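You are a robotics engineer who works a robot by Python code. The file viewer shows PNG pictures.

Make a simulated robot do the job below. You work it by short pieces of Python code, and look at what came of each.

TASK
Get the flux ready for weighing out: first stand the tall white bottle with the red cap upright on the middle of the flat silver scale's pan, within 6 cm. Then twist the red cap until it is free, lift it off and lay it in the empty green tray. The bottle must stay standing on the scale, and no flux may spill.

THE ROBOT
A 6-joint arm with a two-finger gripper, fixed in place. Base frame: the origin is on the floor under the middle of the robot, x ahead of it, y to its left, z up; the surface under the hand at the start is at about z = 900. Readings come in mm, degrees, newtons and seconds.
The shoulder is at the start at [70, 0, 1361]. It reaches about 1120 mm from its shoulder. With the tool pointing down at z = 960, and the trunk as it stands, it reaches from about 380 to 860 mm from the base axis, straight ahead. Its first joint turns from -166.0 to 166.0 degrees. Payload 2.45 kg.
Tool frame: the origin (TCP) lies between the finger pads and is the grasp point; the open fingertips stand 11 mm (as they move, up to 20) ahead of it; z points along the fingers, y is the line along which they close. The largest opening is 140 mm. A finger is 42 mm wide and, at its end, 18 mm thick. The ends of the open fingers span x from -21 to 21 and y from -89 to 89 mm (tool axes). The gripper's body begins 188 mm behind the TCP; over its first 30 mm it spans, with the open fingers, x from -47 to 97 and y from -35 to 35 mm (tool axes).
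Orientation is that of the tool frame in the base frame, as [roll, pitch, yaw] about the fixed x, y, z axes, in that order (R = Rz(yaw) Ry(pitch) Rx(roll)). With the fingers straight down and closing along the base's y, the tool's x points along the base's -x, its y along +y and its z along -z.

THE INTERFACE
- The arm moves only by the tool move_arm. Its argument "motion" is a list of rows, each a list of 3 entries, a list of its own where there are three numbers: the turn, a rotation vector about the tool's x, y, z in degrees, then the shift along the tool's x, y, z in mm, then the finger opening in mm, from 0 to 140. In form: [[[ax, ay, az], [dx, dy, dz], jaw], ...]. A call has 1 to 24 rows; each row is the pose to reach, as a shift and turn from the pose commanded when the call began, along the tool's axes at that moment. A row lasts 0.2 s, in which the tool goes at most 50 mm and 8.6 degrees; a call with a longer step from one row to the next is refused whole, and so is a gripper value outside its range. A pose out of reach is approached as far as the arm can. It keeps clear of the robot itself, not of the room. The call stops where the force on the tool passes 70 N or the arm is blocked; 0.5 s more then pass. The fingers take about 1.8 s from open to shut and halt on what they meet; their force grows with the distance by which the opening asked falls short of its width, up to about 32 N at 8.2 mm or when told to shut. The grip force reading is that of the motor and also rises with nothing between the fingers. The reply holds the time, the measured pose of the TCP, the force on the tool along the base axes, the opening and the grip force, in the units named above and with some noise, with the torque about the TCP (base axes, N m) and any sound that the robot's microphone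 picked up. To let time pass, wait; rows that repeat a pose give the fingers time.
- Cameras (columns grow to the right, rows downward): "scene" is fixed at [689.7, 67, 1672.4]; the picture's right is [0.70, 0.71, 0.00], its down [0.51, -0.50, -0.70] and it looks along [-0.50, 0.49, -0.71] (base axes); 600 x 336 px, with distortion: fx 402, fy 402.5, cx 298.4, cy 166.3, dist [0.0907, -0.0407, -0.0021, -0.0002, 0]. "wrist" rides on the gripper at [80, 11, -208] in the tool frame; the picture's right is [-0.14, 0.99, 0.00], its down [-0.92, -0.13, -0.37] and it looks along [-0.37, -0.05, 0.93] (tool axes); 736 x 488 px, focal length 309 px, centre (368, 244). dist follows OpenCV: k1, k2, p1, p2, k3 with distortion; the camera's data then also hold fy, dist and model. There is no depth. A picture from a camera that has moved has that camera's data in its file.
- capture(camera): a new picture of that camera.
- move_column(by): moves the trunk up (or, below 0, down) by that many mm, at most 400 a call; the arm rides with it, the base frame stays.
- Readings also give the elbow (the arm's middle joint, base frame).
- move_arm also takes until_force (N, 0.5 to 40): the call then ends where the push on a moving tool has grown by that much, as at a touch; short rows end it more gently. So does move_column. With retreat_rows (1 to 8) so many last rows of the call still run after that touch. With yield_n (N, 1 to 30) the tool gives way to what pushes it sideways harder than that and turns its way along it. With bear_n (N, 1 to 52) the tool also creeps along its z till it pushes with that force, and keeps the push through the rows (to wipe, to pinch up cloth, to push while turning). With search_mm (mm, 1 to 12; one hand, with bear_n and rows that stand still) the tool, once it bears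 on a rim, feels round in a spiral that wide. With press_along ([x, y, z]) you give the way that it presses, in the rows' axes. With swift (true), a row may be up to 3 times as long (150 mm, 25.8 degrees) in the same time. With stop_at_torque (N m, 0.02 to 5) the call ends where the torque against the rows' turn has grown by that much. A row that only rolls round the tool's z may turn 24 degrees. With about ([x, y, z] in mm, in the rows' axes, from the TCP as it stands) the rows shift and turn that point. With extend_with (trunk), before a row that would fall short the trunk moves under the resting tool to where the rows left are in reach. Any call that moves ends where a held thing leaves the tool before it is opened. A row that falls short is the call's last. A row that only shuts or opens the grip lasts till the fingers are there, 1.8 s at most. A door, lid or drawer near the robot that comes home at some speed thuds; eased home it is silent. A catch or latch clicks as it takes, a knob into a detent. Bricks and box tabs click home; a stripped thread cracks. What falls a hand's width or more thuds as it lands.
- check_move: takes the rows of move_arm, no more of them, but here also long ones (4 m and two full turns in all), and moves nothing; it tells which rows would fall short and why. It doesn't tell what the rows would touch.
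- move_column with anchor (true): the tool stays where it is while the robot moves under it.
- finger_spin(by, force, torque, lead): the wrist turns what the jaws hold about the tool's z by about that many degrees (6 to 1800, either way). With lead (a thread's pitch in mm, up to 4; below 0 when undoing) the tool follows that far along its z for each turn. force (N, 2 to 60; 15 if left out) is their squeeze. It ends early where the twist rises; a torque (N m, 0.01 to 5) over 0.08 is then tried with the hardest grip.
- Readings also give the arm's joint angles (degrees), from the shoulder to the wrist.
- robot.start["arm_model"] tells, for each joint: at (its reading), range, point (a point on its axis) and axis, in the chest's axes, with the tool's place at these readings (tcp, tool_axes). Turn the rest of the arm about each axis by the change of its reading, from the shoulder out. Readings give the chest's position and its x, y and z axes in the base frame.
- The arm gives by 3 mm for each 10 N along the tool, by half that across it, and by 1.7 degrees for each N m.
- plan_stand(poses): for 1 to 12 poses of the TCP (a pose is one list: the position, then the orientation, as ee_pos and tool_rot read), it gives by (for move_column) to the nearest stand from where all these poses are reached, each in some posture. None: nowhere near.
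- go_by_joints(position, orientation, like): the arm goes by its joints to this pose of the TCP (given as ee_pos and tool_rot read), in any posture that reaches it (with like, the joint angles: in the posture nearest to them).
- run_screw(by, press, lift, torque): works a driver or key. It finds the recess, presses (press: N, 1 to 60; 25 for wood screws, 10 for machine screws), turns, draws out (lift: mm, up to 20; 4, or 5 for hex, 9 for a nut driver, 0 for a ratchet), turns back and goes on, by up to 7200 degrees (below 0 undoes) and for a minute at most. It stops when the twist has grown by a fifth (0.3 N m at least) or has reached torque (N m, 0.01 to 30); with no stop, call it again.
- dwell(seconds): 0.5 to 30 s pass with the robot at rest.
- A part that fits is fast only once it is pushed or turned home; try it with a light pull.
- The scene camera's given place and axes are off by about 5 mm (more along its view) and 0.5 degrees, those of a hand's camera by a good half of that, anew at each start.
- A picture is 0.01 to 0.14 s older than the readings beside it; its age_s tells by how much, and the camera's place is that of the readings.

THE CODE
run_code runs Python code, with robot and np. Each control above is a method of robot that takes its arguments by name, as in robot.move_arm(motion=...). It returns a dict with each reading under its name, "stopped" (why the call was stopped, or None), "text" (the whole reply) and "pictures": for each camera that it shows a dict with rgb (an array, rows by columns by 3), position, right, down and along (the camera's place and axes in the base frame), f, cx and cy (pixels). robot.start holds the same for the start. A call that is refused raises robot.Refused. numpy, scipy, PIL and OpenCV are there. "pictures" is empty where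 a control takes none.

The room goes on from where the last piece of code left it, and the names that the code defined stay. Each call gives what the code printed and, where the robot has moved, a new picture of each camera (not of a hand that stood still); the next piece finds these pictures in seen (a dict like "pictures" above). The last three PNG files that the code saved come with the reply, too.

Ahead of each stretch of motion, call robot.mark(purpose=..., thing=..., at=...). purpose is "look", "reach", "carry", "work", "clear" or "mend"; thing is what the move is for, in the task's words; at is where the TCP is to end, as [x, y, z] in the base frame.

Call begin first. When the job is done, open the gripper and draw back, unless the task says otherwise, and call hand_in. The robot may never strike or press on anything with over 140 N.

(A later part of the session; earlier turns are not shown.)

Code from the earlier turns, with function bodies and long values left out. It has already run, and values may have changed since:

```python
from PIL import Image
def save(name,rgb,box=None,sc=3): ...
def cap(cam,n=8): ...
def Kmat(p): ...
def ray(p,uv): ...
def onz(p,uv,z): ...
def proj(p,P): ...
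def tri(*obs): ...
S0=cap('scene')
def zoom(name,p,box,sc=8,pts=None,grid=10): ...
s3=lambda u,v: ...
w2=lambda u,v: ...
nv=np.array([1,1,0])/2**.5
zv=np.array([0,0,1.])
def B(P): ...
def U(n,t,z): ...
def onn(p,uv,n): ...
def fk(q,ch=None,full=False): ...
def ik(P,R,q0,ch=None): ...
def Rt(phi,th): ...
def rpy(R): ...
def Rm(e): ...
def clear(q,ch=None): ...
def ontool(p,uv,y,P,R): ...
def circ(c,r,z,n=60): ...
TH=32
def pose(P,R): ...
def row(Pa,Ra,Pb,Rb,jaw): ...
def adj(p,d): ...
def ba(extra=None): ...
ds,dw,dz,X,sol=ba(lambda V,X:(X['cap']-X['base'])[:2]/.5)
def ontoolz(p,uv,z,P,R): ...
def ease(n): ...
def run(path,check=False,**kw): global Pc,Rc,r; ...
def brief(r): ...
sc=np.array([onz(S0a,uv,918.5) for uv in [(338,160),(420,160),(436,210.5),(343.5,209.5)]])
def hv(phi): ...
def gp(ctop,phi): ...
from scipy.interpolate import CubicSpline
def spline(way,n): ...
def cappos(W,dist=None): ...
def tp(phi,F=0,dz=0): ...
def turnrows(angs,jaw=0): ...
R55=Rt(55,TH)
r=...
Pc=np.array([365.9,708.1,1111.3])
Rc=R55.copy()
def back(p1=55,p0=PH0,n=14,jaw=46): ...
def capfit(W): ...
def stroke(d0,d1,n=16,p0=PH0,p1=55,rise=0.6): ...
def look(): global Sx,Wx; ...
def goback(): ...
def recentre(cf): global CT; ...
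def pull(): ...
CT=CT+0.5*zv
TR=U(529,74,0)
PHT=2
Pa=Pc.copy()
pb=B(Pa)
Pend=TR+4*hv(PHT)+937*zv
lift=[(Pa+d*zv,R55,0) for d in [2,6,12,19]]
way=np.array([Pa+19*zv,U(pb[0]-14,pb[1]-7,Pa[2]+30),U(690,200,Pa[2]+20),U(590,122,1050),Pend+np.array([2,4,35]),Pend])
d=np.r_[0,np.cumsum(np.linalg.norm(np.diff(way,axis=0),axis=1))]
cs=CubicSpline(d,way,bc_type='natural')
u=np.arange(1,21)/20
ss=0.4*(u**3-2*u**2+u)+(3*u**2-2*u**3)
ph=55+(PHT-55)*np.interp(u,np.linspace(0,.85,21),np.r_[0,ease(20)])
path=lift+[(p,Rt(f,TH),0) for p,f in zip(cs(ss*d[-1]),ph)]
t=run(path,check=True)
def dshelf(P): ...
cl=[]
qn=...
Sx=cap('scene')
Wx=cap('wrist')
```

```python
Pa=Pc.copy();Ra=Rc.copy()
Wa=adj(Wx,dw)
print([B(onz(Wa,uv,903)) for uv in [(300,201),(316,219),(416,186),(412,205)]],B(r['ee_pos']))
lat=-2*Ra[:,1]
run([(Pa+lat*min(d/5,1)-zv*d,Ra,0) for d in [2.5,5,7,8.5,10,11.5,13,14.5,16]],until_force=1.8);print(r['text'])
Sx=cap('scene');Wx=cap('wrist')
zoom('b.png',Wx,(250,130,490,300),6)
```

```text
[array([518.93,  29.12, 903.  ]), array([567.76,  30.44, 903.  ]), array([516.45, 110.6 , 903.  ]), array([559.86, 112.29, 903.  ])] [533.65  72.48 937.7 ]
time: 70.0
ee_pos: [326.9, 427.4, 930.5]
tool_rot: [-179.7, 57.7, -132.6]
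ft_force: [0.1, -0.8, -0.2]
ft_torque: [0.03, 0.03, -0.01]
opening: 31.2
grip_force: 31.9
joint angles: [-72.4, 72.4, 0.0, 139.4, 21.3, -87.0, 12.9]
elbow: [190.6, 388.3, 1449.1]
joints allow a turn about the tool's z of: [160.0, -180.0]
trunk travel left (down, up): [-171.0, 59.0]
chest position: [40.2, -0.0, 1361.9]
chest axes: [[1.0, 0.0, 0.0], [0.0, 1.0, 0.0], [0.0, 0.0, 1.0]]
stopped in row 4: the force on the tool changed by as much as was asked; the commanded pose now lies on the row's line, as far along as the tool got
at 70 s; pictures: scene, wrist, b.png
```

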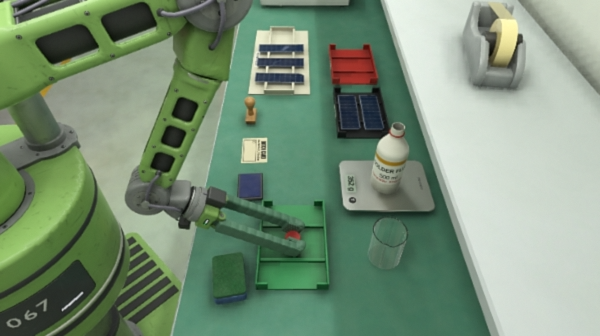

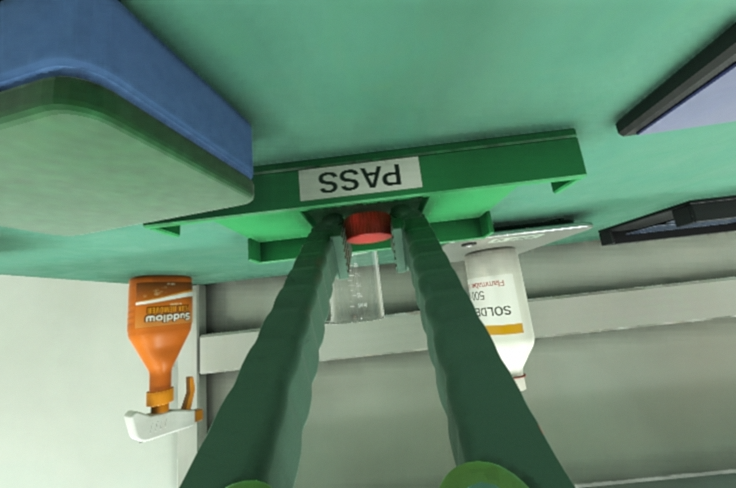

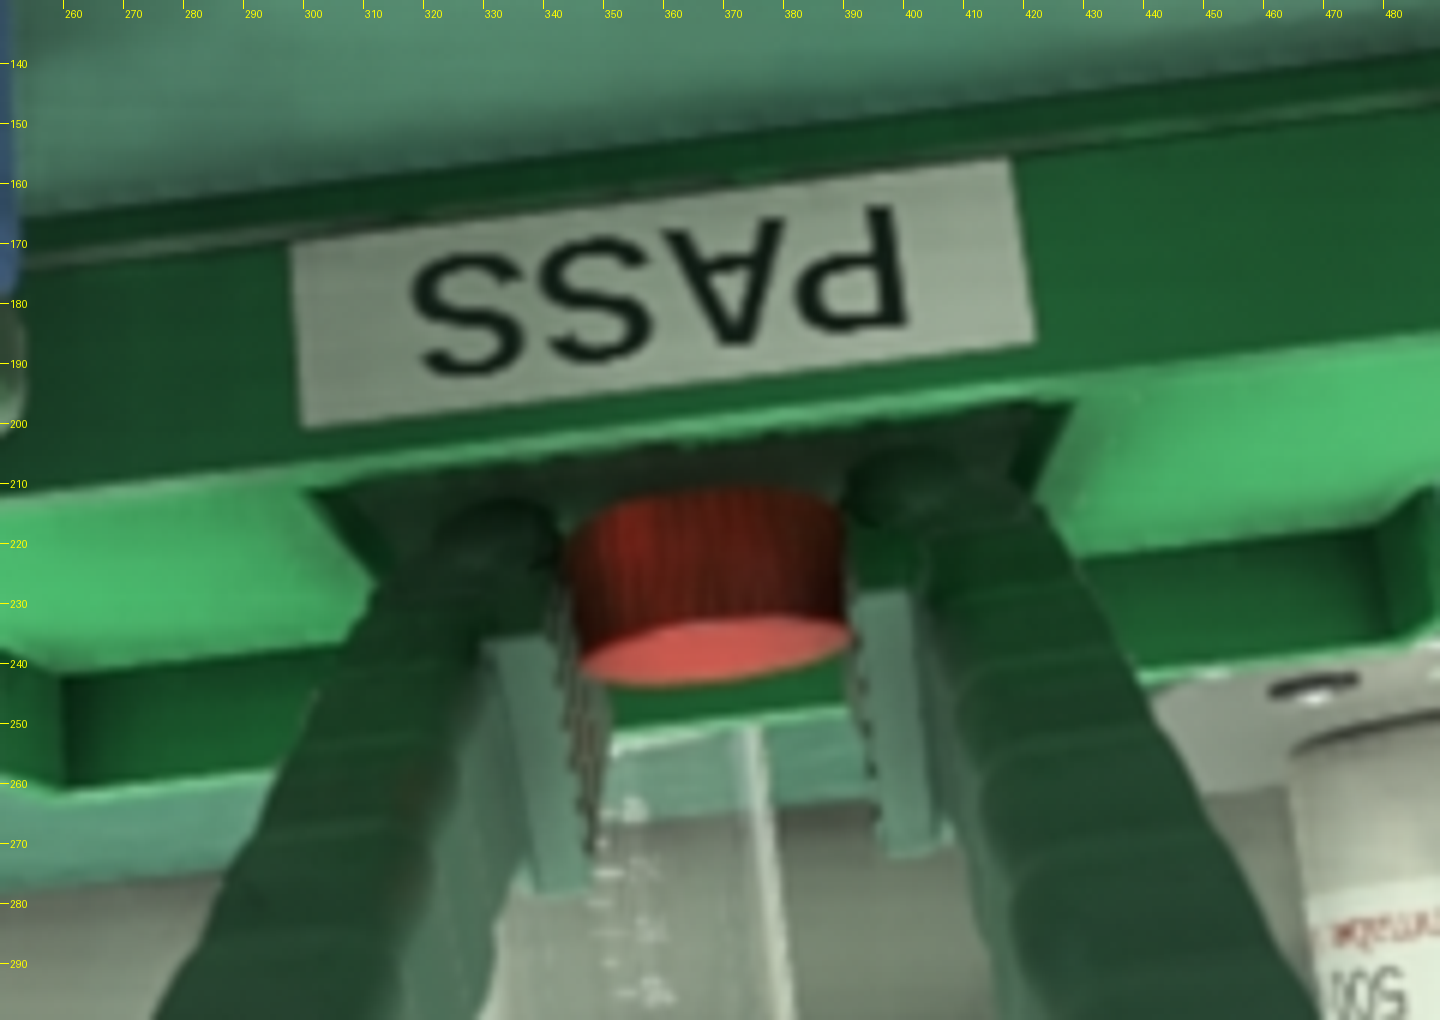

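```python
Pc=Pa+lat;Pc[2]=r['ee_pos'][2]-0.5;Rc=Ra.copy()
Pb=Pc.copy()
path=[(Pb,Rc,38),(Pb,Rc,38)]
for s_ in ease(10):
    k=max(0,(s_-0.25)/0.75)
    path.append((Pb+140*s_*zv+20*k*nv,Rt(PHT,TH+22*k),38+42*k))
t=run(path,check=True);print(t,ik(*path[-1][:2],r['joint angles'])[0])
if t.startswith('every'):
    robot.mark(purpose='clear',thing='red cap',at=[float(x) for x in path[-1][0]])
    run(path);print(r['text'])
    Sx=cap('scene');Wx=cap('wrist')
    zoom('a.png',Sx,(190,100,450,310),5)
```

```text
every row is in reach [-65.12  29.61   0.   141.99  22.83 -28.12  -5.54]
time: 73.2
ee_pos: [341.0, 441.1, 1070.2]
tool_rot: [179.8, 36.0, -132.9]
ft_force: [0.5, 0.0, 0.2]
ft_torque: [-0.06, 0.05, 0.01]
opening: 78.0
grip_force: 0.0
joint angles: [-64.5, 29.7, 0.0, 142.1, 21.4, -28.3, -4.8]
elbow: [174.1, 216.1, 1703.1]
joints allow a turn about the tool's z of: [170.0, -160.0]
trunk travel left (down, up): [-171.0, 59.0]
chest position: [40.3, -0.0, 1361.9]
chest axes: [[1.0, 0.0, -0.0001], [0.0, 1.0, 0.0], [0.0001, 0.0, 1.0]]
at 73 s; pictures: scene, wrist, a.png
```

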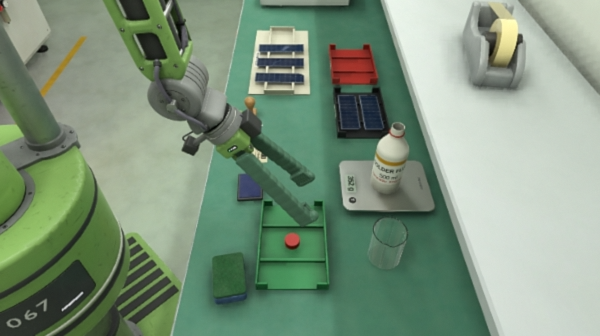

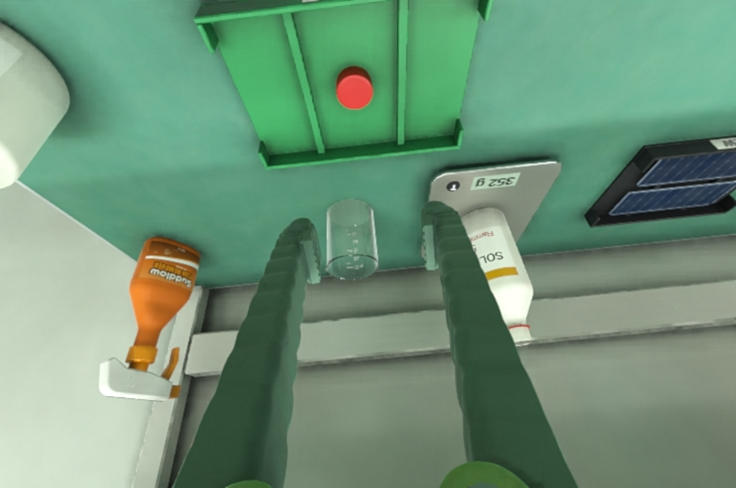

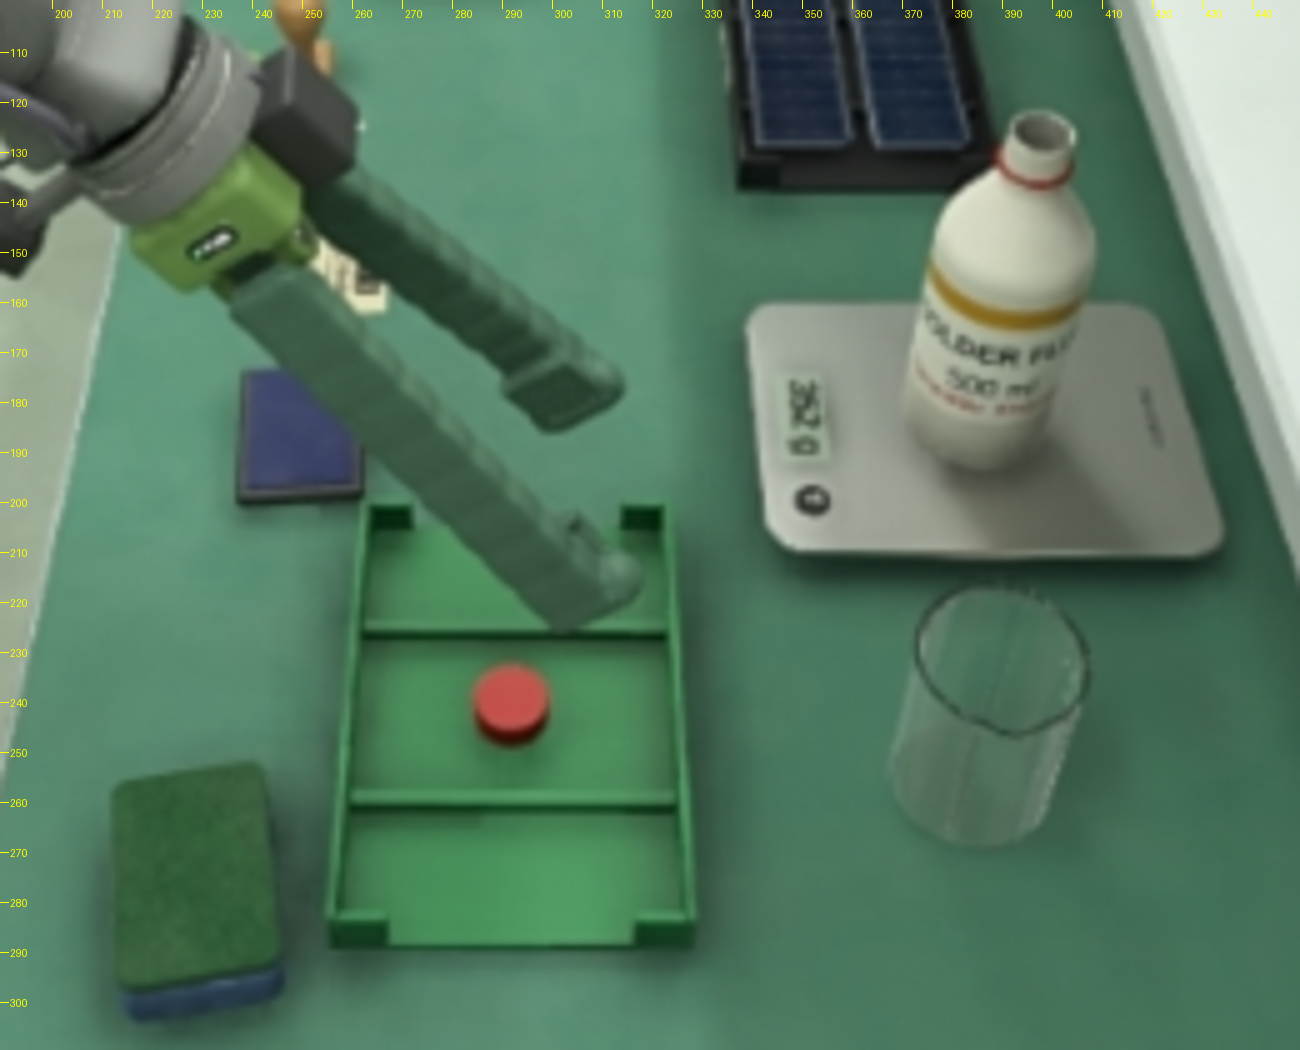

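```python
Sa=adj(Sx,ds)
m=onz(Sa,(397.8,126.3),1108.5);print(m,'offset from pan middle',np.linalg.norm((m-sc.mean(0))[:2]))
Image.fromarray(np.hstack([S0['rgb'][:,170:540],Sx['rgb'][:,170:540]])).resize((1628,739),Image.BICUBIC).save('a.png')
```

```text
[ 370.56  699.46 1108.5 ] offset from pan middle 4.885308925297811
at 73 s; pictures: a.png
```

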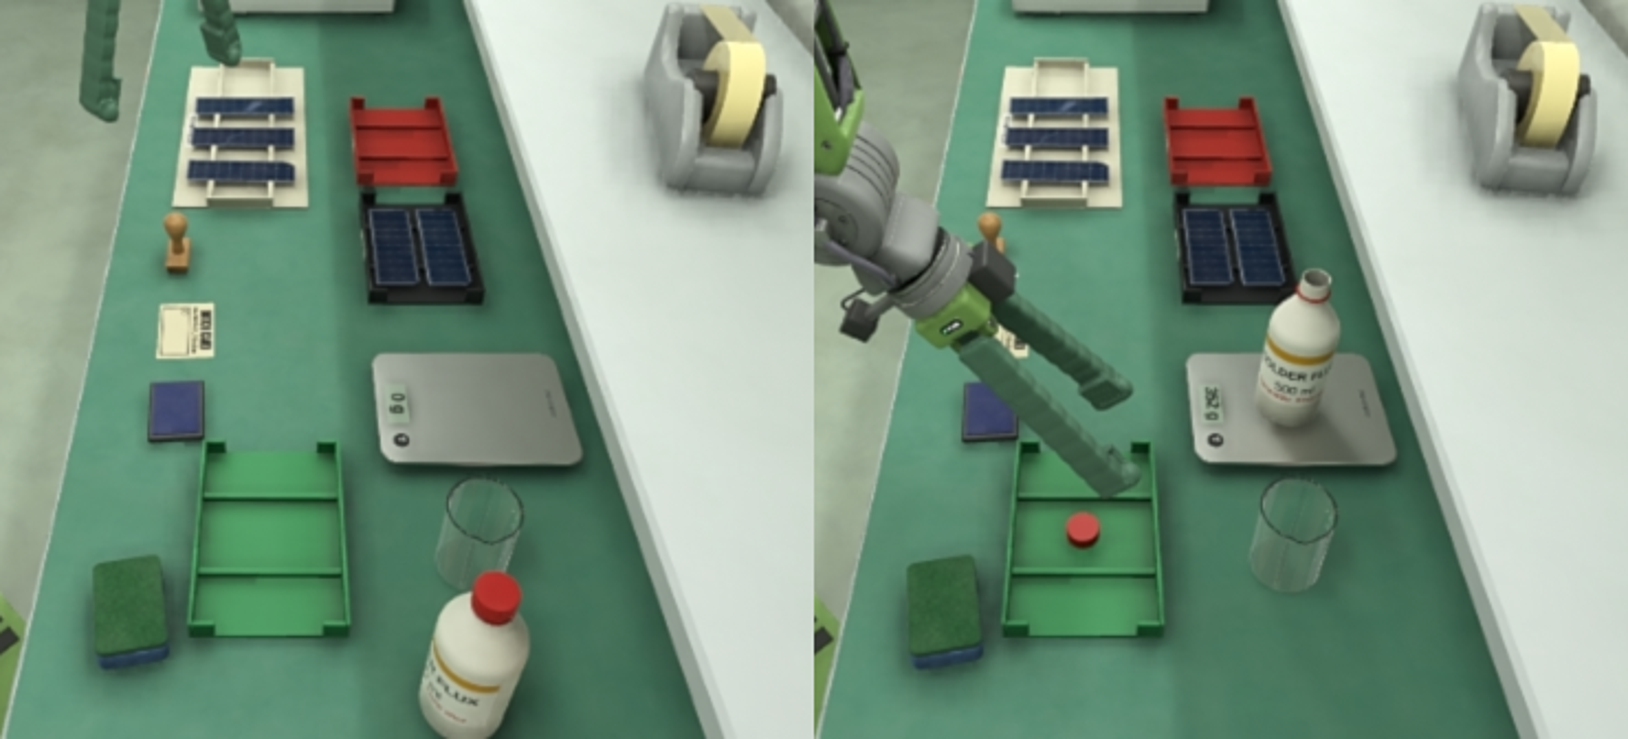

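Request:
hand_in()

```text
Handed in.
```

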